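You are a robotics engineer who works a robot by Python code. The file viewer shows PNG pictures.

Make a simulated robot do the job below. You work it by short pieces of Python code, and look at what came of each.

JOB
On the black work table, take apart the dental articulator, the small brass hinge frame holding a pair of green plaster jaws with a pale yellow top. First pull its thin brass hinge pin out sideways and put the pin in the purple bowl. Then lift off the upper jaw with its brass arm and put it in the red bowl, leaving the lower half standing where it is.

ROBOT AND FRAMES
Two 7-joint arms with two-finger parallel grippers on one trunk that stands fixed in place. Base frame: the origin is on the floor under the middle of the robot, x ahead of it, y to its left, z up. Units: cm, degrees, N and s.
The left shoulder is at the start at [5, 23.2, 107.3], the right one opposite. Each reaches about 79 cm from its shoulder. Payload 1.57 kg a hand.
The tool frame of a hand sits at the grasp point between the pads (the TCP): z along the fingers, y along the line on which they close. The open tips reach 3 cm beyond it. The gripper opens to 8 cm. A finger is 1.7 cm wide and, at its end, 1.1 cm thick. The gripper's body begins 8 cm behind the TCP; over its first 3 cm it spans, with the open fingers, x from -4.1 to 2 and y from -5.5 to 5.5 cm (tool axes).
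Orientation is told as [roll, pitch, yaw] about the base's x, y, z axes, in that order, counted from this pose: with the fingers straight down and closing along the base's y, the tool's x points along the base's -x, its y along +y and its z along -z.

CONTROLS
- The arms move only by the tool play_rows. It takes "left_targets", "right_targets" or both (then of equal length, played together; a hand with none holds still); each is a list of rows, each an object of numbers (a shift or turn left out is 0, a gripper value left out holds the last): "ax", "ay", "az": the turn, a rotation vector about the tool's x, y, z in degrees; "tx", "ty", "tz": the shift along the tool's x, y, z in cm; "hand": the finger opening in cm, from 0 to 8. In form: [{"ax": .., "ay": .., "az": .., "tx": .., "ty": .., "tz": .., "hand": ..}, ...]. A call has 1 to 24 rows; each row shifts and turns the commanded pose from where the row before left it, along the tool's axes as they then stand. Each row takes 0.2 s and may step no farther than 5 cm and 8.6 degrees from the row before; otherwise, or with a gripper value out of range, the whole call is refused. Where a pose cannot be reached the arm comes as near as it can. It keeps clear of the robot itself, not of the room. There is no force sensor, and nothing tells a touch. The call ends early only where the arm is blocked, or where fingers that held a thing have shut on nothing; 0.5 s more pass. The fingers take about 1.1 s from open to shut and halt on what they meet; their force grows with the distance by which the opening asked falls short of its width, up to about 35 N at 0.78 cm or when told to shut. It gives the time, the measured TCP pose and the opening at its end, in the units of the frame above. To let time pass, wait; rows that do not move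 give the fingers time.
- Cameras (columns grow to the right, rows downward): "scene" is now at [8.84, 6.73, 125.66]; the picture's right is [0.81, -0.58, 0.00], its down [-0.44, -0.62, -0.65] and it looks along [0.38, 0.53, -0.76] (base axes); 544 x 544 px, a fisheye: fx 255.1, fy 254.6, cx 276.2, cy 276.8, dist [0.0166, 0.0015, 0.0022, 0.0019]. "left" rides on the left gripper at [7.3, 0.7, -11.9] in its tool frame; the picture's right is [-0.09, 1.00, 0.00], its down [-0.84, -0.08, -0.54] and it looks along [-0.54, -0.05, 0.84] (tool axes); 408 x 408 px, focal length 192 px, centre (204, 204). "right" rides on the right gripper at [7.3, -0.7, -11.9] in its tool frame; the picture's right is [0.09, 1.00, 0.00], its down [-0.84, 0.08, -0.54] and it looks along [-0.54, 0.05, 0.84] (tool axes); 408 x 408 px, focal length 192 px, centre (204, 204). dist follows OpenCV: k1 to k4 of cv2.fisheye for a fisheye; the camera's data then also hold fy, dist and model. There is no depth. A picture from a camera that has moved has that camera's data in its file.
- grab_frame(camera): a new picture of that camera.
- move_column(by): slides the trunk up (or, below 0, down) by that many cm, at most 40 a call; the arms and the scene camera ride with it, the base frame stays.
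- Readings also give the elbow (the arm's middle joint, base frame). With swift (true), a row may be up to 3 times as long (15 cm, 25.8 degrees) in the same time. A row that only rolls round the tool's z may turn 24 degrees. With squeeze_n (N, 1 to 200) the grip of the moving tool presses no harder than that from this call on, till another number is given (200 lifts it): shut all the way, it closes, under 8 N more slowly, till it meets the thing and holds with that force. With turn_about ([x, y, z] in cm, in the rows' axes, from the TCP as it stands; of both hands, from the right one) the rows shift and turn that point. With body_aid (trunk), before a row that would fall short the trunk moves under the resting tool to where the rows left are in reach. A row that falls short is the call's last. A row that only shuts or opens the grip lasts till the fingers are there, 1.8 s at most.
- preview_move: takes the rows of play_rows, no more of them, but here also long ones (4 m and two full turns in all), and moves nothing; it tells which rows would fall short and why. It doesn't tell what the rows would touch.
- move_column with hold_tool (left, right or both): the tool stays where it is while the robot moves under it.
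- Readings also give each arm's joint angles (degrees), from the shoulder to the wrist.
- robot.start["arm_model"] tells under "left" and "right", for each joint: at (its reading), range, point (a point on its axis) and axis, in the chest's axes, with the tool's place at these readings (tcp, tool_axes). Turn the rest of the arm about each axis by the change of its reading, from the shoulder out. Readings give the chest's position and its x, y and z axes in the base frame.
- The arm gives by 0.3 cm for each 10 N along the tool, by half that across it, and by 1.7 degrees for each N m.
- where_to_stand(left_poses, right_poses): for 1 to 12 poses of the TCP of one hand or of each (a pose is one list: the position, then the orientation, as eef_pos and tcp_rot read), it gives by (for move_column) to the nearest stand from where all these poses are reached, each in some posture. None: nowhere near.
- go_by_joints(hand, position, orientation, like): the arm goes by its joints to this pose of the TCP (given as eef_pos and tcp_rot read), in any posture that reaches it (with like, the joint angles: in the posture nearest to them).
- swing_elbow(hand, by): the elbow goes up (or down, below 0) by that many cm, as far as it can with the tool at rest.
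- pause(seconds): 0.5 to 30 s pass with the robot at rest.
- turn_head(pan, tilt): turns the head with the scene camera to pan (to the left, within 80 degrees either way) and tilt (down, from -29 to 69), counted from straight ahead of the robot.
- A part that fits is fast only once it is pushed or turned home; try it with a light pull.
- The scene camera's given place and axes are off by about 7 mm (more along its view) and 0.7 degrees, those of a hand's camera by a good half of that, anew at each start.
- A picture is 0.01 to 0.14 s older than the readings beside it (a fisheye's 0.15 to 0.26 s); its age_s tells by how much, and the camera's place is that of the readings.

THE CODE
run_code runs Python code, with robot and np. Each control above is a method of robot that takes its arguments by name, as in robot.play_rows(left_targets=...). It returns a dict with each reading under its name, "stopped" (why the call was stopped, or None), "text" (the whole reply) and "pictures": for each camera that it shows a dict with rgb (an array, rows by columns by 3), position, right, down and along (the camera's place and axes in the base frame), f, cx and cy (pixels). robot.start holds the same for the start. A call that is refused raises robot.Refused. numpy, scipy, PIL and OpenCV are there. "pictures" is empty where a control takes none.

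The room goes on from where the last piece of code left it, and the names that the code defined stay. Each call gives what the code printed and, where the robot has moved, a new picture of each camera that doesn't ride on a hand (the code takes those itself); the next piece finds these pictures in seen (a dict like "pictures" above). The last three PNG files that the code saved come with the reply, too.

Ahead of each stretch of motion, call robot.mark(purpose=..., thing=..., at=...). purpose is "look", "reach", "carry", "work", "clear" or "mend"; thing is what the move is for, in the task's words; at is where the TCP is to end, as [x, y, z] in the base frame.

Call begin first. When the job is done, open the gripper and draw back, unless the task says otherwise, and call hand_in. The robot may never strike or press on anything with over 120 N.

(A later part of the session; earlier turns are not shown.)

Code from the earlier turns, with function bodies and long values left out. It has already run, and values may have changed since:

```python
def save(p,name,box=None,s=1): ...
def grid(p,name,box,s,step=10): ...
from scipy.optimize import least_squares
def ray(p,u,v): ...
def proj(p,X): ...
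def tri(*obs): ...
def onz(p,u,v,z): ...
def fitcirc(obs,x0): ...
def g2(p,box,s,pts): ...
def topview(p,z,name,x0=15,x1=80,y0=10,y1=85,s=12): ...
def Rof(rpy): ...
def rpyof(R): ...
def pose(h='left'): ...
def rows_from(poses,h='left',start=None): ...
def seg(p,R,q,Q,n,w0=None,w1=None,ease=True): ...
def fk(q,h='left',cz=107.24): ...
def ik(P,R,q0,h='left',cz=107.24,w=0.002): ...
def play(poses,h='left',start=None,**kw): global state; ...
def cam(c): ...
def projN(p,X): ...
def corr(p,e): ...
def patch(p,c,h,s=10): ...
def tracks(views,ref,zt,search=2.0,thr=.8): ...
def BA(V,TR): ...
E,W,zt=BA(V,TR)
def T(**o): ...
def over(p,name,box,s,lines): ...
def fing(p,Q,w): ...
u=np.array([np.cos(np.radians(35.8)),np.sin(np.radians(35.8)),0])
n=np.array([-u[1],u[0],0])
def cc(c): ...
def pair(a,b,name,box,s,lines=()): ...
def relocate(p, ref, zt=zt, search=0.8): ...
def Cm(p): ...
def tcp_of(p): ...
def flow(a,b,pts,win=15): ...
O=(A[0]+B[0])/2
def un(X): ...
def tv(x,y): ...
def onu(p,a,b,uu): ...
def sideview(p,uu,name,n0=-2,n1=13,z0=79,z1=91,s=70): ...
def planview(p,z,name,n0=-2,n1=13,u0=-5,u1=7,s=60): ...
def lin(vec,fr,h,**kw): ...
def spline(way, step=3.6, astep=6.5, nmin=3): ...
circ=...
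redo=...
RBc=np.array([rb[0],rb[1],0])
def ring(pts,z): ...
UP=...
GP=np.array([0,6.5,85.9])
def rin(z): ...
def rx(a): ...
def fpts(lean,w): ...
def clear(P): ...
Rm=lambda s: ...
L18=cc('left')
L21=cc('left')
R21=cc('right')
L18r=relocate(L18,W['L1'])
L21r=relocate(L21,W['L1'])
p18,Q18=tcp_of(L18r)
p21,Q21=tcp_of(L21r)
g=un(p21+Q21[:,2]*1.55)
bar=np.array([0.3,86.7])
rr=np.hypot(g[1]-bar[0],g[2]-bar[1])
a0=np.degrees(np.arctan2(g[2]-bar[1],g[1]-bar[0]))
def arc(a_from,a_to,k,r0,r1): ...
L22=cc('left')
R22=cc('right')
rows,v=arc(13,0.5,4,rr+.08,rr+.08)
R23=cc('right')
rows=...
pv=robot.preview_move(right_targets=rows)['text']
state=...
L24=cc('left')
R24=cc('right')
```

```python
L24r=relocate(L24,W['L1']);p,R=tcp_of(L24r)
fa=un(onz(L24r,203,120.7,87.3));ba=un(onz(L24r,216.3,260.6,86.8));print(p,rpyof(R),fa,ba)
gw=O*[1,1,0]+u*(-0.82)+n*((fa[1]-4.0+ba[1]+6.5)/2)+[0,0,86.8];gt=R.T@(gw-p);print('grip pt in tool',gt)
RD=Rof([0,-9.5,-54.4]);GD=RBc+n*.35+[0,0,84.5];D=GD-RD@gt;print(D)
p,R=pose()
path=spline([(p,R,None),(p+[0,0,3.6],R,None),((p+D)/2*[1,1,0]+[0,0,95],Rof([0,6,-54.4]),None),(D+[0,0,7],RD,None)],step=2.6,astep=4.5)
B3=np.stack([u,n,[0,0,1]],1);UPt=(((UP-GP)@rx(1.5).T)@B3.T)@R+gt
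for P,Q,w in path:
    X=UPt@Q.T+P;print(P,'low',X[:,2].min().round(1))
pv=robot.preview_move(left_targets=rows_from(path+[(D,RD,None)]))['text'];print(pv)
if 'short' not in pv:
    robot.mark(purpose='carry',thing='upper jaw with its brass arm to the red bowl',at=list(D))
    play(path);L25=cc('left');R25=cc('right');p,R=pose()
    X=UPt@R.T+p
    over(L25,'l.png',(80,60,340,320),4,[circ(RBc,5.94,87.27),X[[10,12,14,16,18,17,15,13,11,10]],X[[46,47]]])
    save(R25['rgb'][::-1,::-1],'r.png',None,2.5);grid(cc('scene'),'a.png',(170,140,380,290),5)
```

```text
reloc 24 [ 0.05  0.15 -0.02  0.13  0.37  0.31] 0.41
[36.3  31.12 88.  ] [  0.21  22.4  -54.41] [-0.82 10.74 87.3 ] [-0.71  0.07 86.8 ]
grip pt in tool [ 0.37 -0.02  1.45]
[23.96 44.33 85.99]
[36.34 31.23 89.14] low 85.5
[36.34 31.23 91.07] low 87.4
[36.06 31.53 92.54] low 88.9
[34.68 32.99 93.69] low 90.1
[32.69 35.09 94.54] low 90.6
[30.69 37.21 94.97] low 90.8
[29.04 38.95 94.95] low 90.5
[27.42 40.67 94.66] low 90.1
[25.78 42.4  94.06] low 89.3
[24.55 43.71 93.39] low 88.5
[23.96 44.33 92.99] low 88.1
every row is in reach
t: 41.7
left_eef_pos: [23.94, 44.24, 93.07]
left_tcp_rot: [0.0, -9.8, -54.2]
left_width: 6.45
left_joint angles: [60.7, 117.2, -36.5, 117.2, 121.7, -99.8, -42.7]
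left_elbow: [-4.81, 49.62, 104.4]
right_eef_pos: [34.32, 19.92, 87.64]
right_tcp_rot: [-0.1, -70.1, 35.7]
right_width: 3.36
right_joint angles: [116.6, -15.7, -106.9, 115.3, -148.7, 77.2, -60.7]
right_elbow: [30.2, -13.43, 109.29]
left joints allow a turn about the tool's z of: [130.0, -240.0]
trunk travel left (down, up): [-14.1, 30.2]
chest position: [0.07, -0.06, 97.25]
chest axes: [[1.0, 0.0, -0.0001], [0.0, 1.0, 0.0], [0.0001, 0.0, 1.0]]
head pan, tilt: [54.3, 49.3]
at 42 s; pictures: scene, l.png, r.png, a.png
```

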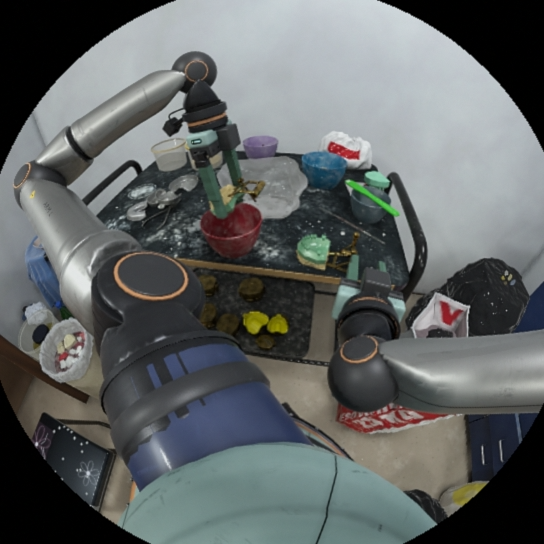

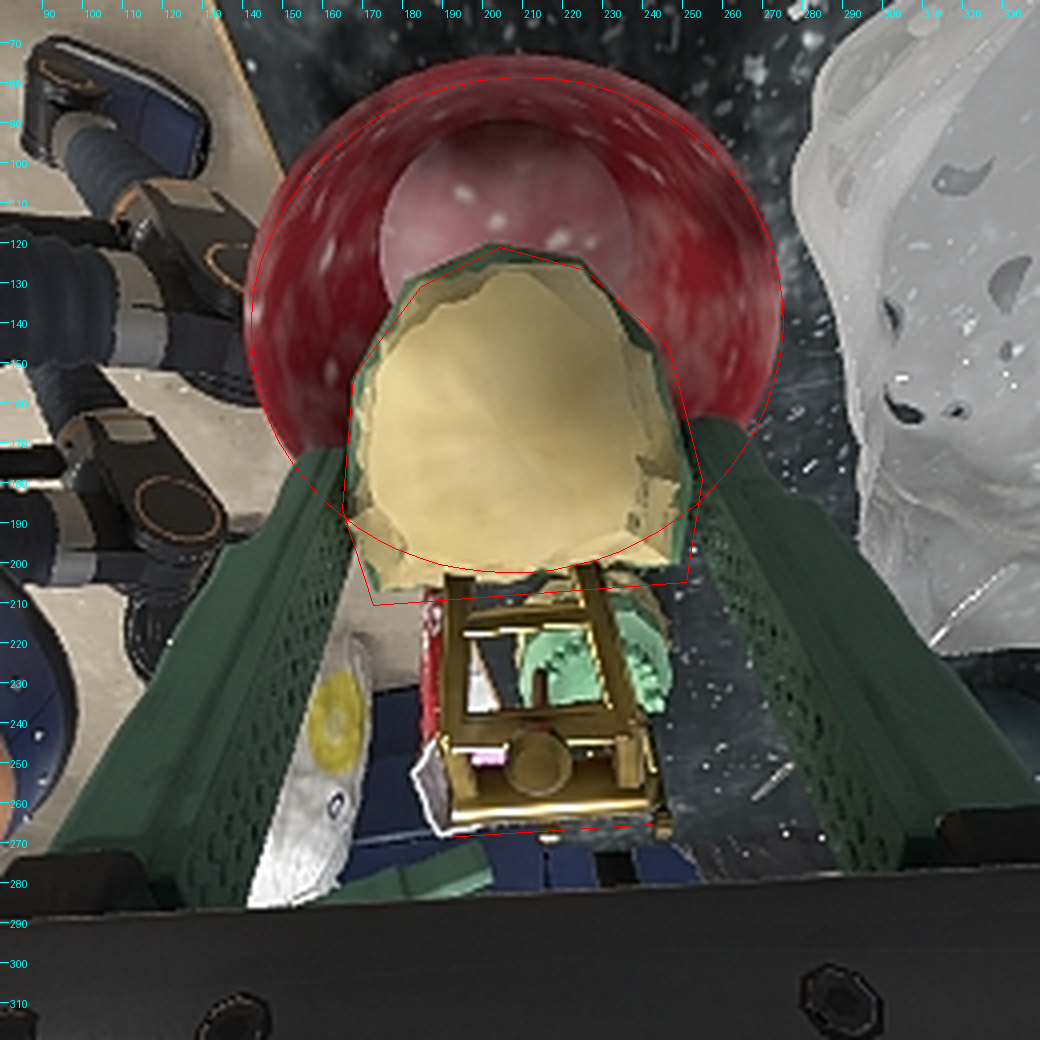

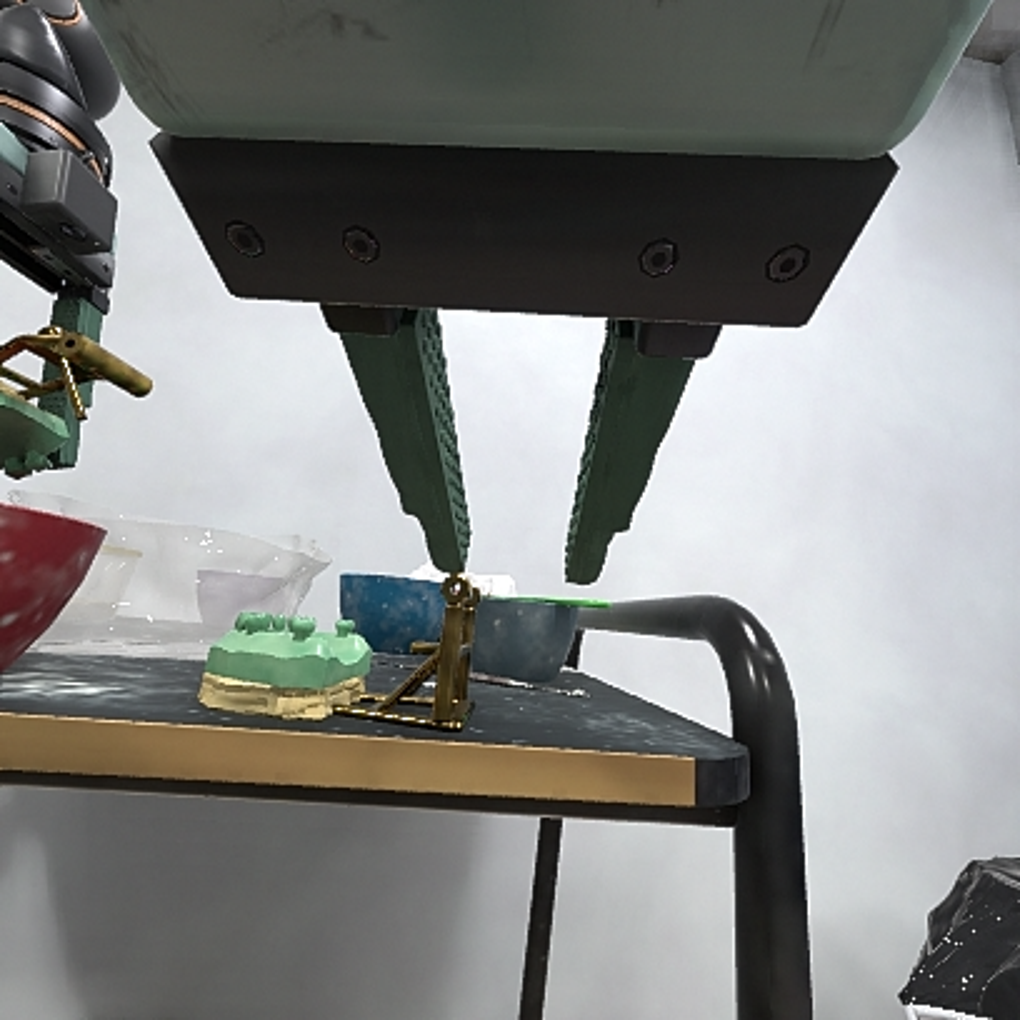

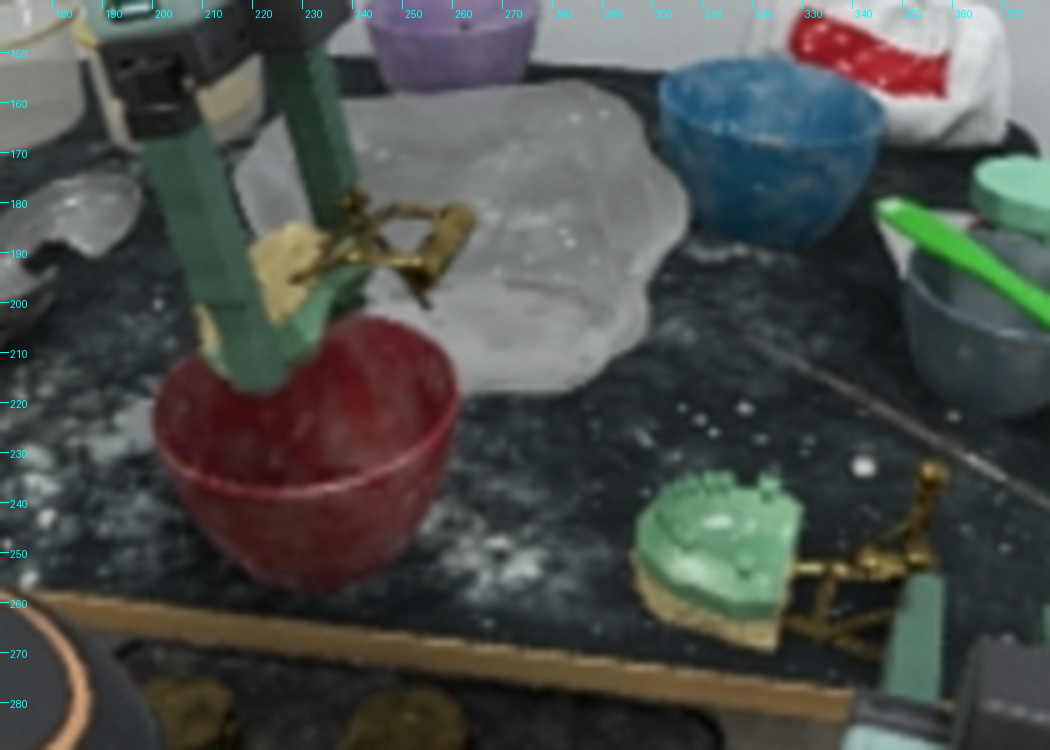

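```python
rim25=g2(L25,(80,60),4,[(244,315),(262,220),(330,125),(430,68),(530,55),(640,85),(735,165),(783,300),(770,390),(275,425)])
for z in (87.0,87.27,87.5):
    P=np.array([onz(p_,a,b,z) for p_,a,b in rim25]);s=least_squares(lambda x:np.linalg.norm(P[:,:2]-x[:2],axis=1)-x[2],[24,44,6]);d=np.r_[s.x[:2],0]-RBc;print(z,s.x,abs(s.fun).max().round(2),'du,dn',(d@u).round(2),(d@n).round(2))
print(fitcirc(rim25*2+redo,[24,44,87,6]))
fl=g2(L25,(80,60),4,[(381,240),(400,175),(500,120),(600,160),(632,235)])
for z in (80.6,80.9):
    P=np.array([onz(p_,a,b,z) for p_,a,b in fl]);s=least_squares(lambda x:np.linalg.norm(P[:,:2]-x[:2],axis=1)-x[2],[24,44,3.5]);d=np.r_[s.x[:2],0]-RBc;print(z,s.x,'du,dn',(d@u).round(2),(d@n).round(2))
for a,b,c in [((414,410),(202,138),(464,192)),((403,482),(194,181),(497,221))]:
    print('floor',tri(*g2(W['L0'],(205,0),9,[a]),*g2(W['L1'],(215,0),4,[b]),*g2(L25,(80,60),4,[c])))
# barrel ends and screw tip seen by the right camera and the scene camera
S25=cc('scene')
f=lambda x,y:(R25,407.5-x/2.5,407.5-y/2.5)
for nm,a,b,c in (('barrel near',(74,344),(427,272),(443,813)),('screw tip',(82,416),(429,306),(540,672))):
    X,e=tri(f(*a),*g2(S25,(170,140),5,[b]),*g2(L25,(80,60),4,[c]));print(nm,((X-RBc)@B3),e)
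p,R=pose();X=UPt@R.T+p;print('model',((X[[51,53]].mean(0)-RBc)@B3),(X[54]-RBc)@B3)
```

```text
87.0 [23.92 44.29  6.02] 0.07 du,dn -0.04 0.21
87.27 [23.84 44.4   5.92] 0.07 du,dn -0.04 0.35
87.5 [23.77 44.5   5.83] 0.07 du,dn -0.04 0.47
(array([24.02, 44.25, 87.16,  5.99]), np.float64(0.3965952533105934))
80.6 [23.88 44.3   3.65] du,dn -0.07 0.25
80.9 [23.81 44.39  3.6 ] du,dn -0.07 0.36
floor (array([22.04, 45.25, 80.2 ]), [array([-0. , -0.4]), array([-0.3, -0.2]), array([0.8, 0.1])])
floor (array([23.2 , 45.06, 80.24]), [array([-0. , -0.3]), array([-0.2, -0.1]), array([0.6, 0. ])])
barrel near [-2.13 -6.17 94.56] [array([-2.3,  0.8]), array([-1.6,  1.6]), array([1.7, 0.7])]
screw tip [ 0.08 -5.15 91.89] [array([-1.5, -1.2]), array([-1.6,  0.8]), array([0.7, 2.5])]
model [-2.15 -5.26 95.  ] [-0.05 -4.86 91.87]
at 42 s; pictures: none, as the robot has not moved
```

```python
GD=RBc+n*.8-u*.05+[0,0,84.3];D=GD-RD@gt
p,R=pose();v=D-p;print(v)
state=robot.play_rows(left_targets=lin(v*[1,1,0]+[0,0,-1.8],[.35,.65],'left')+lin([0,0,v[2]+1.8],[.26,.26,.2,.14,.09,.05],'left'));print(state['text'])
L26=cc('left');R26=cc('right');S26=cc('scene')
pair(L25,L26,'l.png',(90,60,330,310),3.3);pair(S25,S26,'a.png',(190,170,275,265),8);pair(R25,R26,'r.png',(330,120,408,290),5)
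```

```text
[-0.28  0.42 -7.28]
t: 43.5
left_eef_pos: [23.73, 44.53, 86.16]
left_tcp_rot: [-0.1, -10.0, -54.2]
left_width: 6.45
left_joint angles: [63.2, 121.3, -53.6, 123.5, 115.8, -86.3, -47.3]
left_elbow: [-7.07, 49.13, 104.83]
right_eef_pos: [34.32, 19.88, 87.69]
right_tcp_rot: [0.0, -70.1, 35.7]
right_width: 3.36
right_joint angles: [116.7, -15.7, -106.9, 115.3, -148.7, 77.2, -60.7]
right_elbow: [30.2, -13.43, 109.29]
left joints allow a turn about the tool's z of: [130.0, -240.0]
trunk travel left (down, up): [-14.1, 30.2]
chest position: [0.05, -0.1, 97.27]
chest axes: [[1.0, 0.0, 0.0003], [0.0, 1.0, 0.0006], [-0.0003, -0.0006, 1.0]]
head pan, tilt: [54.3, 49.3]
at 44 s; pictures: scene, l.png, a.png, r.png
```

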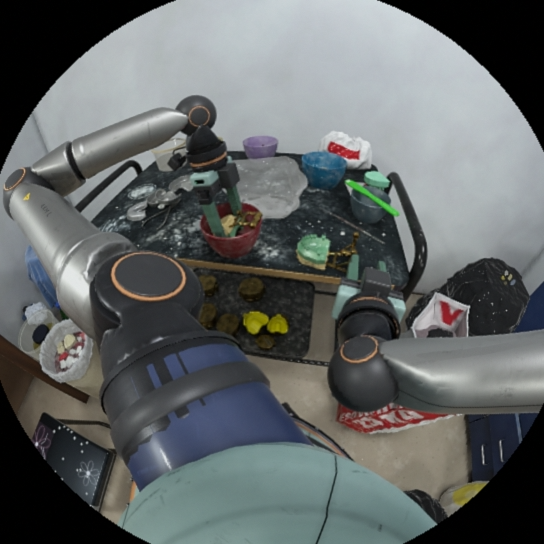

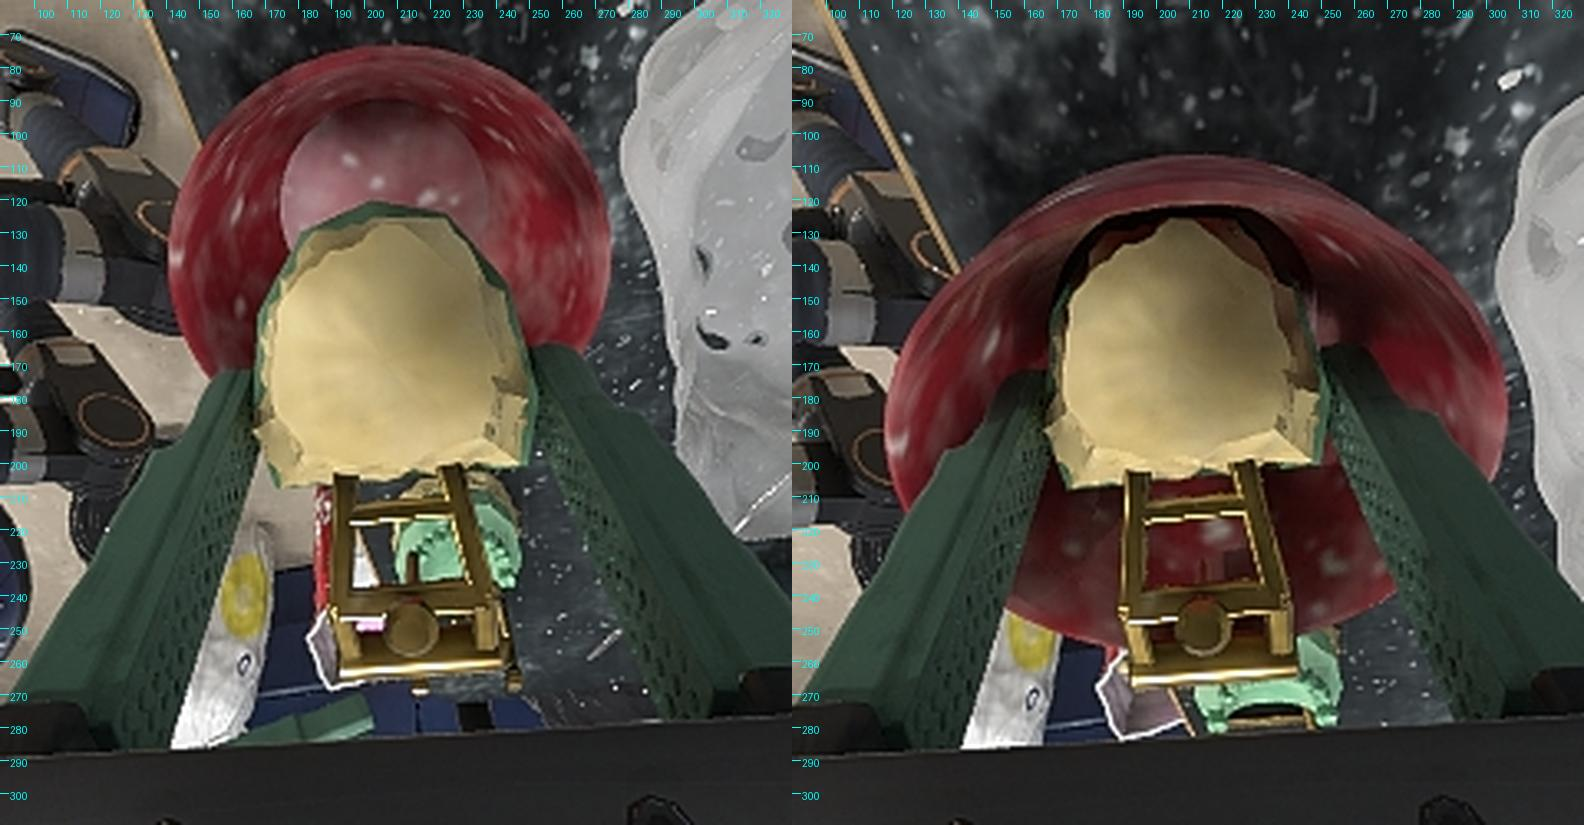

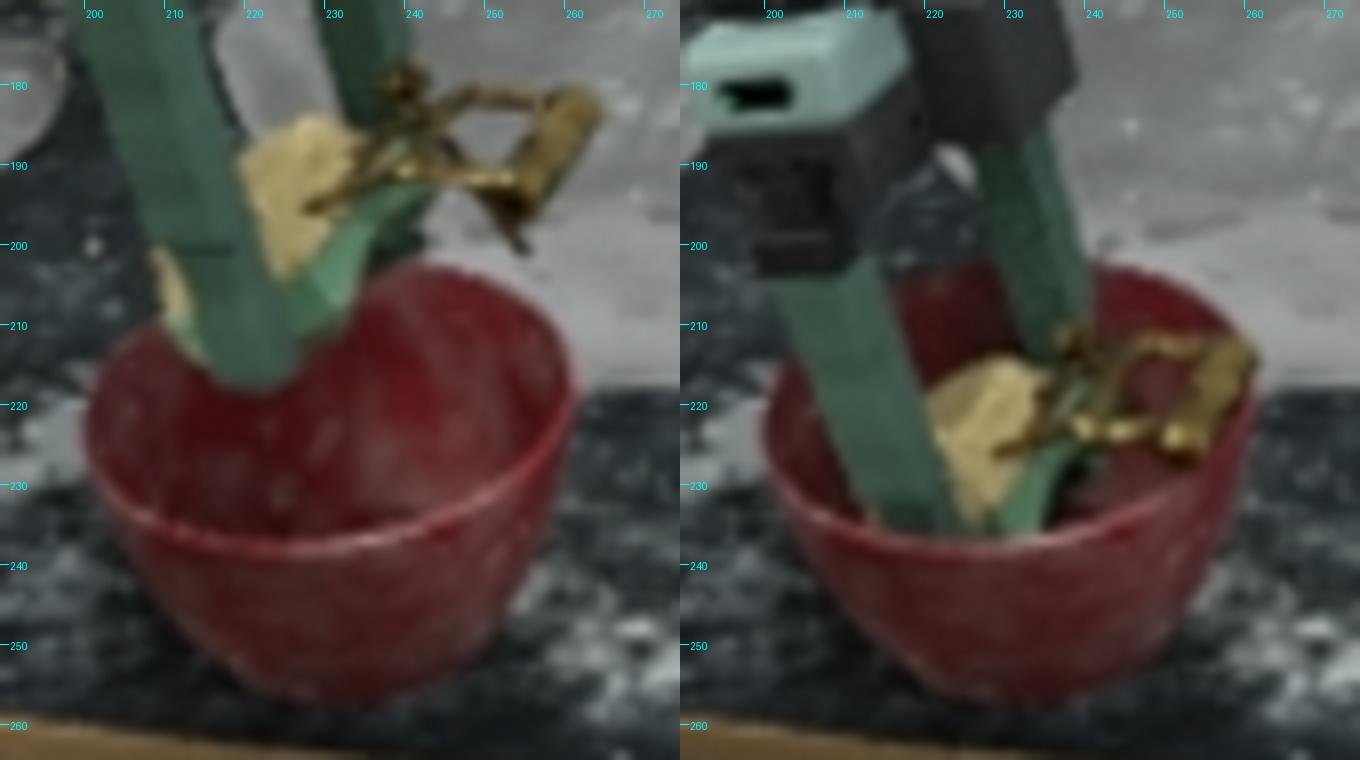

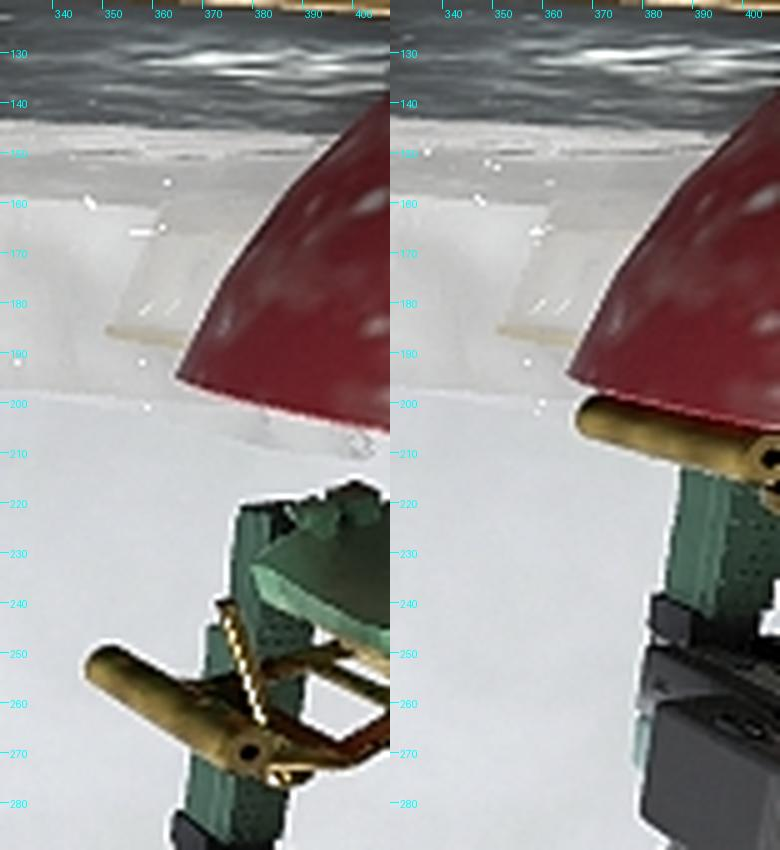

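```python
p,R=pose();robot.mark(purpose='clear',thing='upper jaw in the red bowl',at=list(p+[0,0,12.2]))
state=robot.play_rows(left_targets=lin([0,0,.2],[1],'left',hand=6.5)+[dict(hand=7.15)]);print(state['text'])
L27=cc('left');R27=cc('right');S27=cc('scene')
if state['left_width']>6.9:
    state=robot.play_rows(left_targets=lin([0,0,1],[.4,.9,1.4,1.8,2.2,2.4,2,.9],'left'));print(state['text'])
L28=cc('left');R28=cc('right');S28=cc('scene')
pair(L27,L28,'l.png',(90,20,330,290),3.3);pair(S27,S28,'a.png',(190,170,275,265),8);pair(R27,R28,'r.png',(330,120,408,290),5)
```

```text
t: 44.2
left_eef_pos: [23.62, 44.71, 85.96]
left_tcp_rot: [0.0, -9.6, -54.2]
left_width: 6.98
left_joint angles: [62.8, 121.0, -53.3, 123.5, 115.5, -86.6, -46.8]
left_elbow: [-6.77, 49.34, 104.66]
right_eef_pos: [34.32, 19.93, 87.64]
right_tcp_rot: [-0.1, -70.1, 35.8]
right_width: 3.36
right_joint angles: [116.7, -15.7, -106.9, 115.3, -148.6, 77.2, -60.7]
right_elbow: [30.2, -13.43, 109.29]
left joints allow a turn about the tool's z of: [130.0, -240.0]
trunk travel left (down, up): [-14.1, 30.2]
chest position: [0.07, -0.05, 97.25]
chest axes: [[1.0, 0.0, -0.0001], [0.0, 1.0, -0.0001], [0.0001, 0.0001, 1.0]]
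head pan, tilt: [54.3, 49.3]
t: 46.3
left_eef_pos: [23.8, 44.63, 97.93]
left_tcp_rot: [0.0, -9.6, -54.2]
left_width: 6.97
left_joint angles: [49.2, 120.8, -22.7, 110.4, 127.9, -103.1, -45.3]
left_elbow: [-4.71, 48.97, 107.91]
right_eef_pos: [34.33, 19.93, 87.64]
right_tcp_rot: [-0.1, -70.1, 35.8]
right_width: 3.36
right_joint angles: [116.7, -15.7, -106.8, 115.3, -148.6, 77.2, -60.7]
right_elbow: [30.2, -13.43, 109.29]
left joints allow a turn about the tool's z of: [130.0, -240.0]
trunk travel left (down, up): [-14.1, 30.2]
chest position: [0.08, -0.05, 97.21]
chest axes: [[1.0, 0.0, -0.0001], [0.0, 1.0, -0.0002], [0.0001, 0.0002, 1.0]]
head pan, tilt: [54.3, 49.3]
at 46 s; pictures: scene, l.png, a.png, r.png
```

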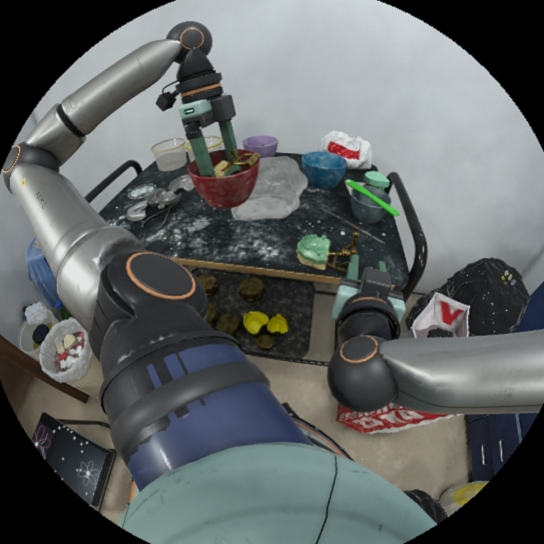

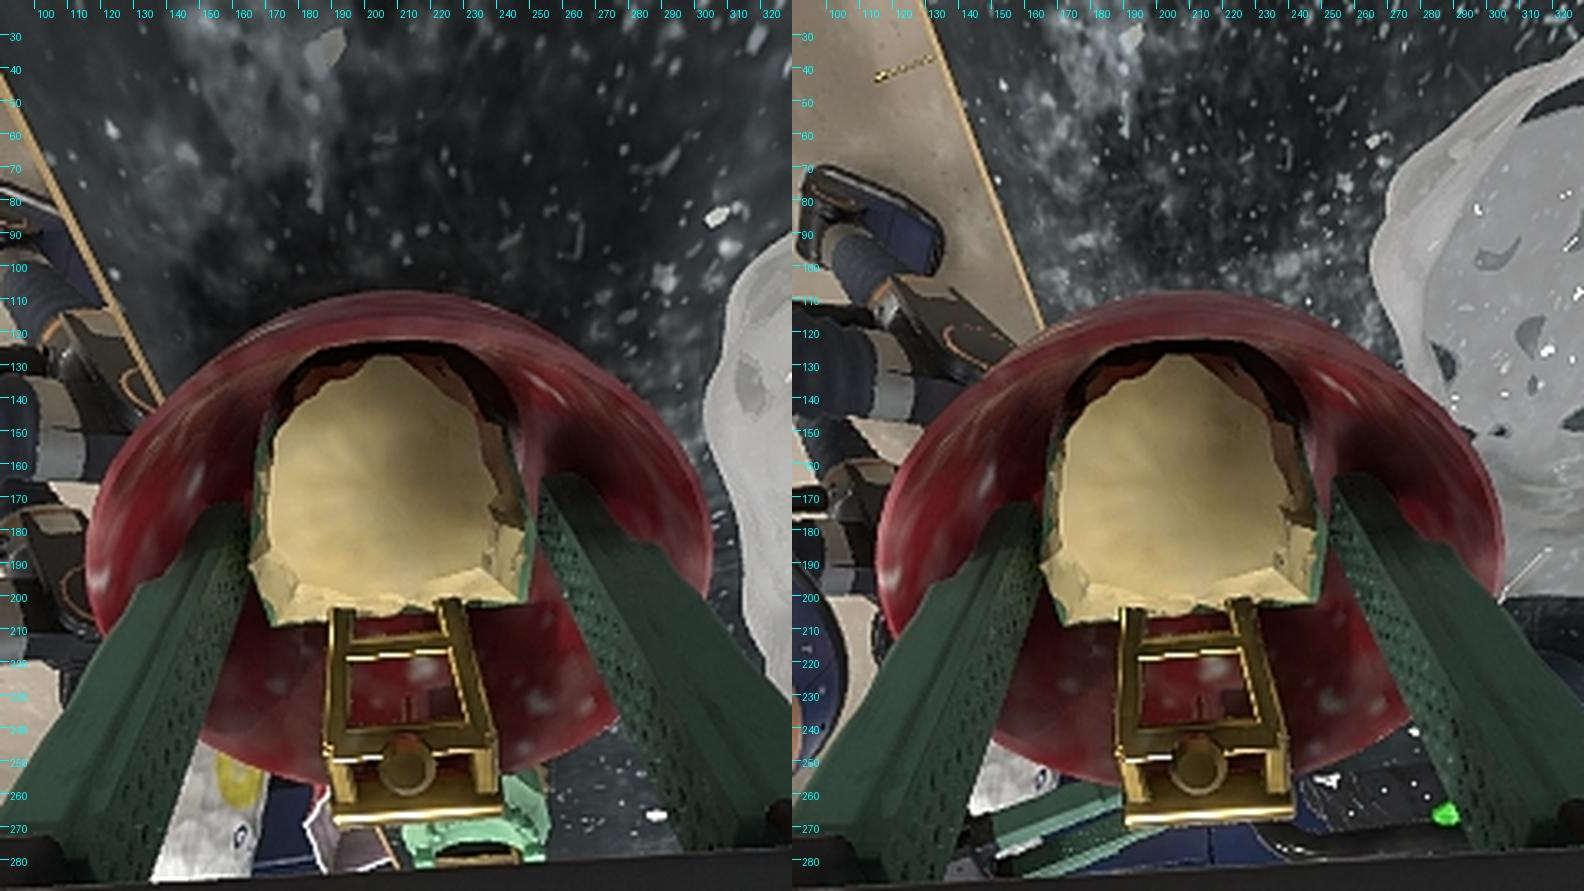

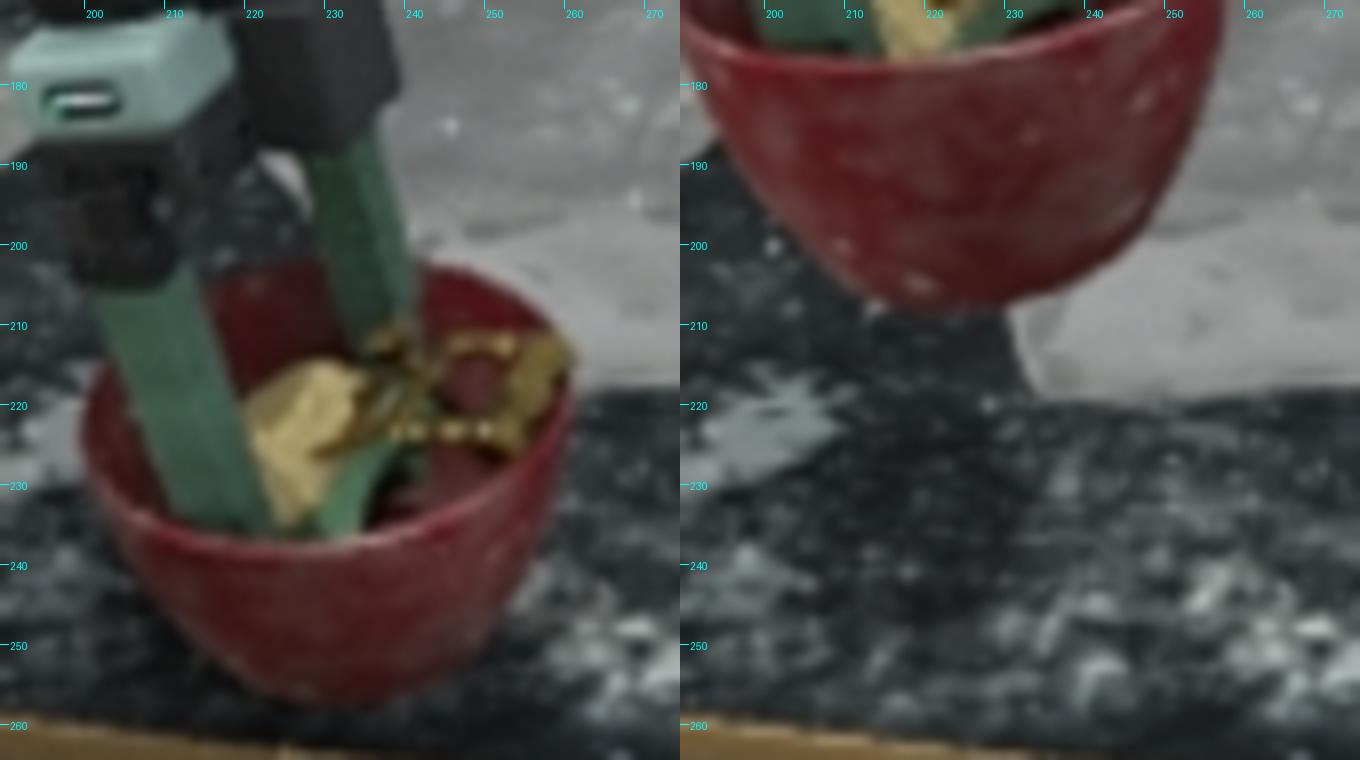

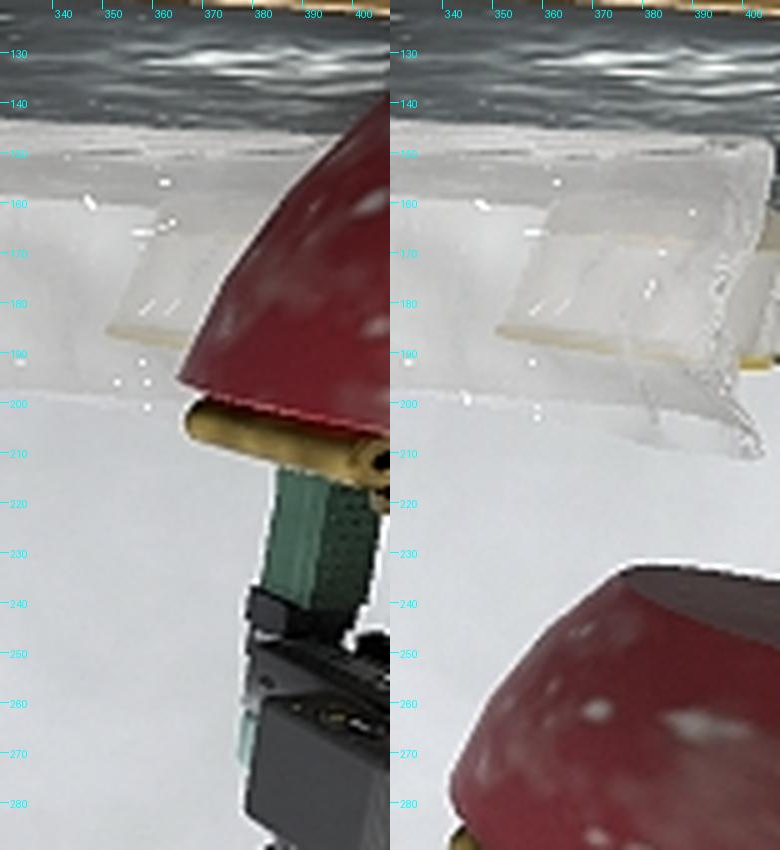

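```python
p,R=pose();robot.mark(purpose='mend',thing='red bowl, back onto its place',at=list(p-[0,0,12]))
state=robot.play_rows(left_targets=lin([0,0,-1],[.7,1.6,2.2,2.2,1.9,1.4,.9,.55,.35,.2],'left'));print(state['text'])
L29=cc('left');R29=cc('right');S29=cc('scene')
pair(L27,L29,'l.png',(90,80,330,290),3.3);pair(S27,S29,'a.png',(190,170,275,265),8);pair(R27,R29,'r.png',(330,120,408,290),5)
```

```text
t: 48.7
left_eef_pos: [23.61, 44.44, 85.97]
left_tcp_rot: [-0.3, -9.6, -54.2]
left_width: 6.99
left_joint angles: [57.6, 123.1, -50.8, 123.6, 117.5, -83.5, -48.3]
left_elbow: [-6.66, 48.69, 106.02]
right_eef_pos: [34.31, 19.9, 87.66]
right_tcp_rot: [-0.1, -70.1, 35.8]
right_width: 3.36
right_joint angles: [116.7, -15.7, -106.9, 115.4, -148.6, 77.2, -60.7]
right_elbow: [30.2, -13.43, 109.29]
left joints allow a turn about the tool's z of: [130.0, -240.0]
trunk travel left (down, up): [-14.1, 30.2]
chest position: [0.06, -0.08, 97.23]
chest axes: [[1.0, 0.0, 0.0001], [0.0, 1.0, 0.0003], [-0.0001, -0.0003, 1.0]]
head pan, tilt: [54.3, 49.3]
at 49 s; pictures: scene, l.png, a.png, r.png
```

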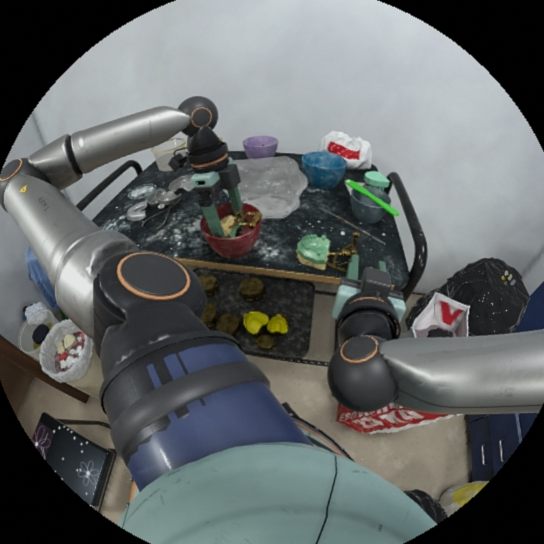

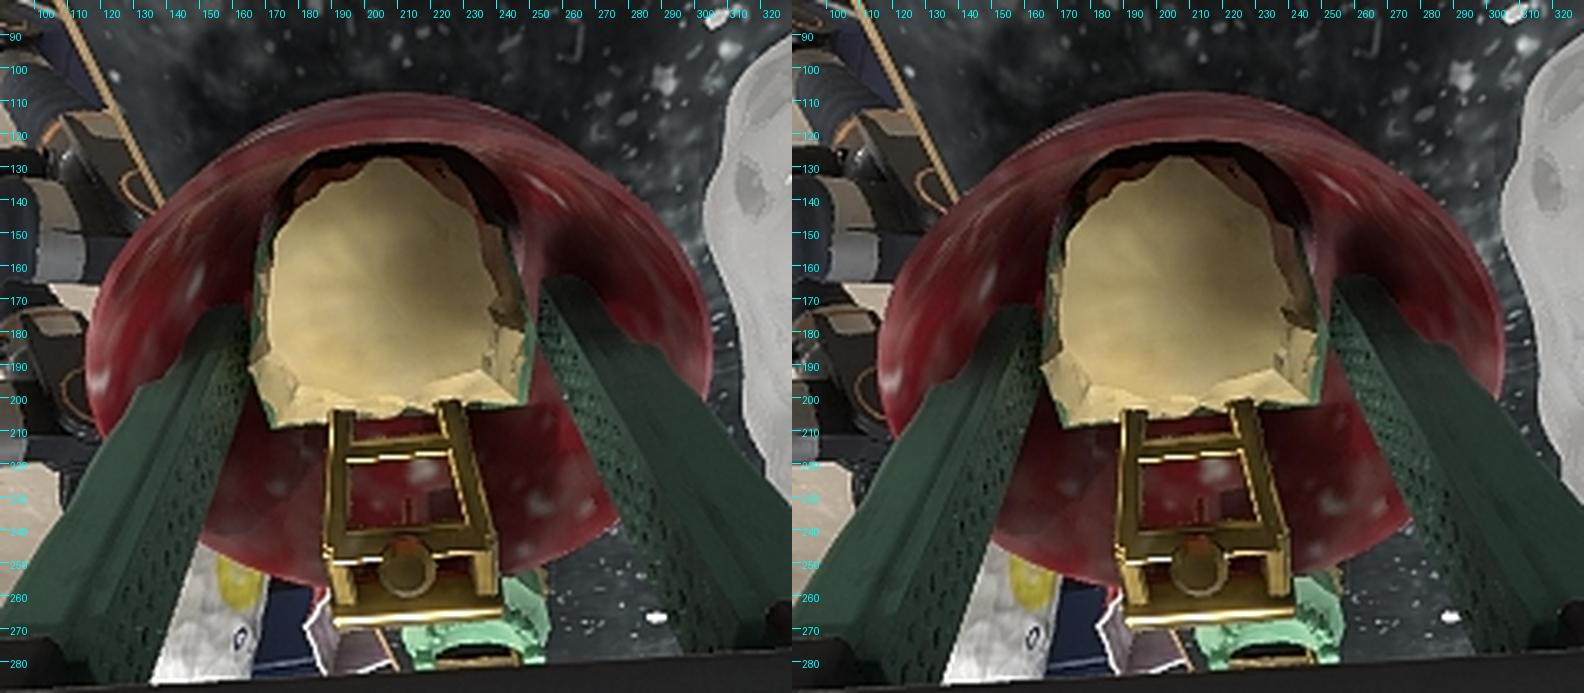

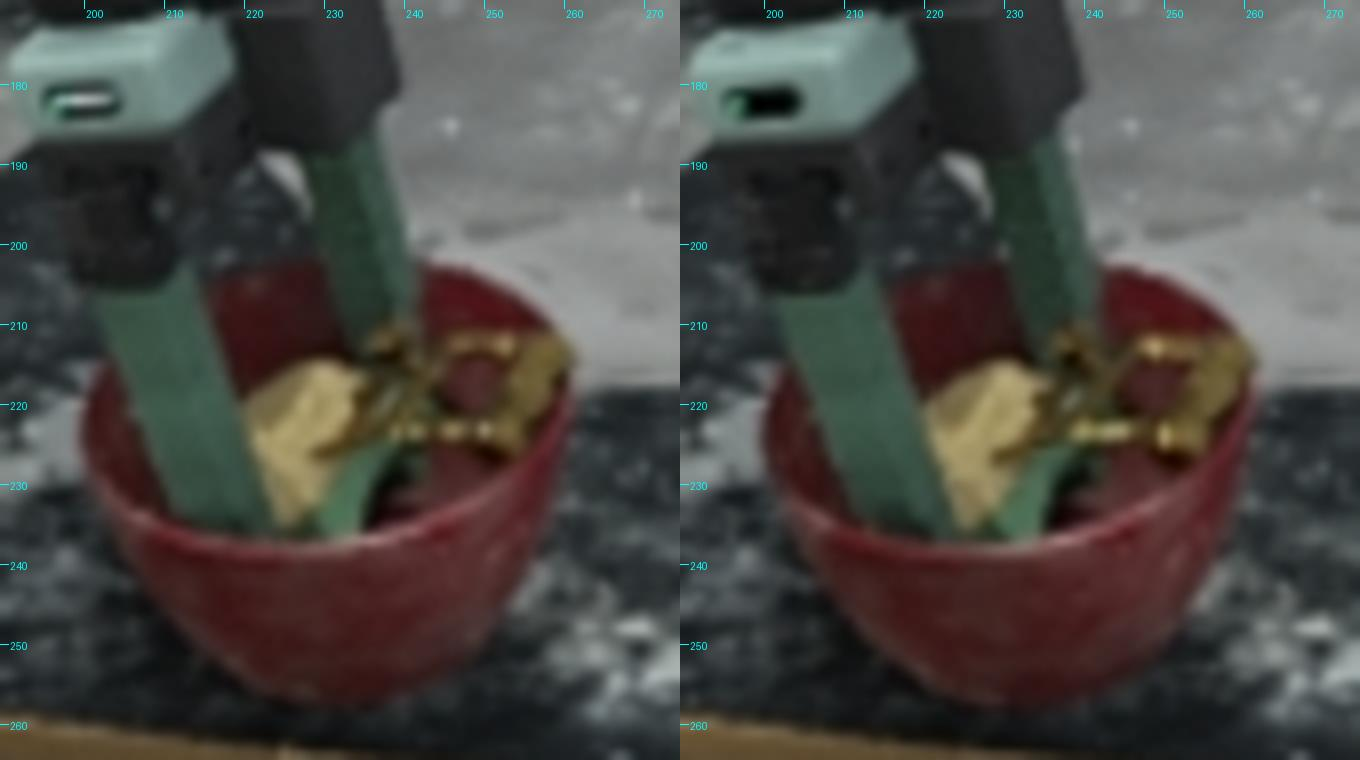

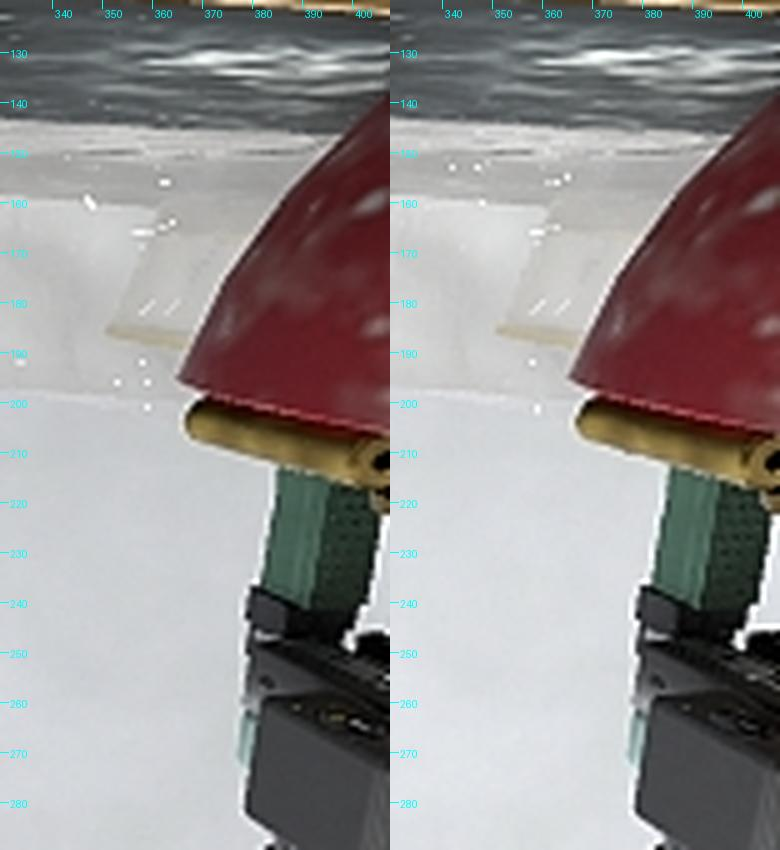

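```python
p,R=pose();robot.mark(purpose='clear',thing='upper jaw in the red bowl',at=list(p+[0,0,12]))
state=robot.play_rows(left_targets=[dict(hand=6.78)]);print(state['left_width'])
if 6.55<state['left_width']<6.93:
    state=robot.play_rows(left_targets=lin([0,0,1],[.2,.3,.4,.4],'left'));print(state['text'])
L30=cc('left');R30=cc('right');S30=cc('scene')
pair(L29,L30,'l.png',(90,80,330,290),3.3);pair(S29,S30,'a.png',(190,170,275,265),8);pair(R29,R30,'r.png',(330,120,408,290),5)
```

```text
6.68
t: 50.4
left_eef_pos: [23.64, 44.62, 87.34]
left_tcp_rot: [-0.2, -9.5, -54.2]
left_width: 6.7
left_joint angles: [57.6, 122.9, -48.1, 122.4, 118.9, -85.9, -48.1]
left_elbow: [-6.69, 48.69, 106.06]
right_eef_pos: [34.33, 19.89, 87.69]
right_tcp_rot: [-0.1, -70.1, 35.7]
right_width: 3.36
right_joint angles: [116.7, -15.6, -106.8, 115.4, -148.6, 77.2, -60.8]
right_elbow: [30.2, -13.43, 109.29]
left joints allow a turn about the tool's z of: [130.0, -240.0]
trunk travel left (down, up): [-14.1, 30.2]
chest position: [0.07, -0.06, 97.21]
chest axes: [[1.0, 0.0, 0.0], [0.0, 1.0, 0.0], [0.0, 0.0, 1.0]]
head pan, tilt: [54.3, 49.3]
at 50 s; pictures: scene, l.png, a.png, r.png
```

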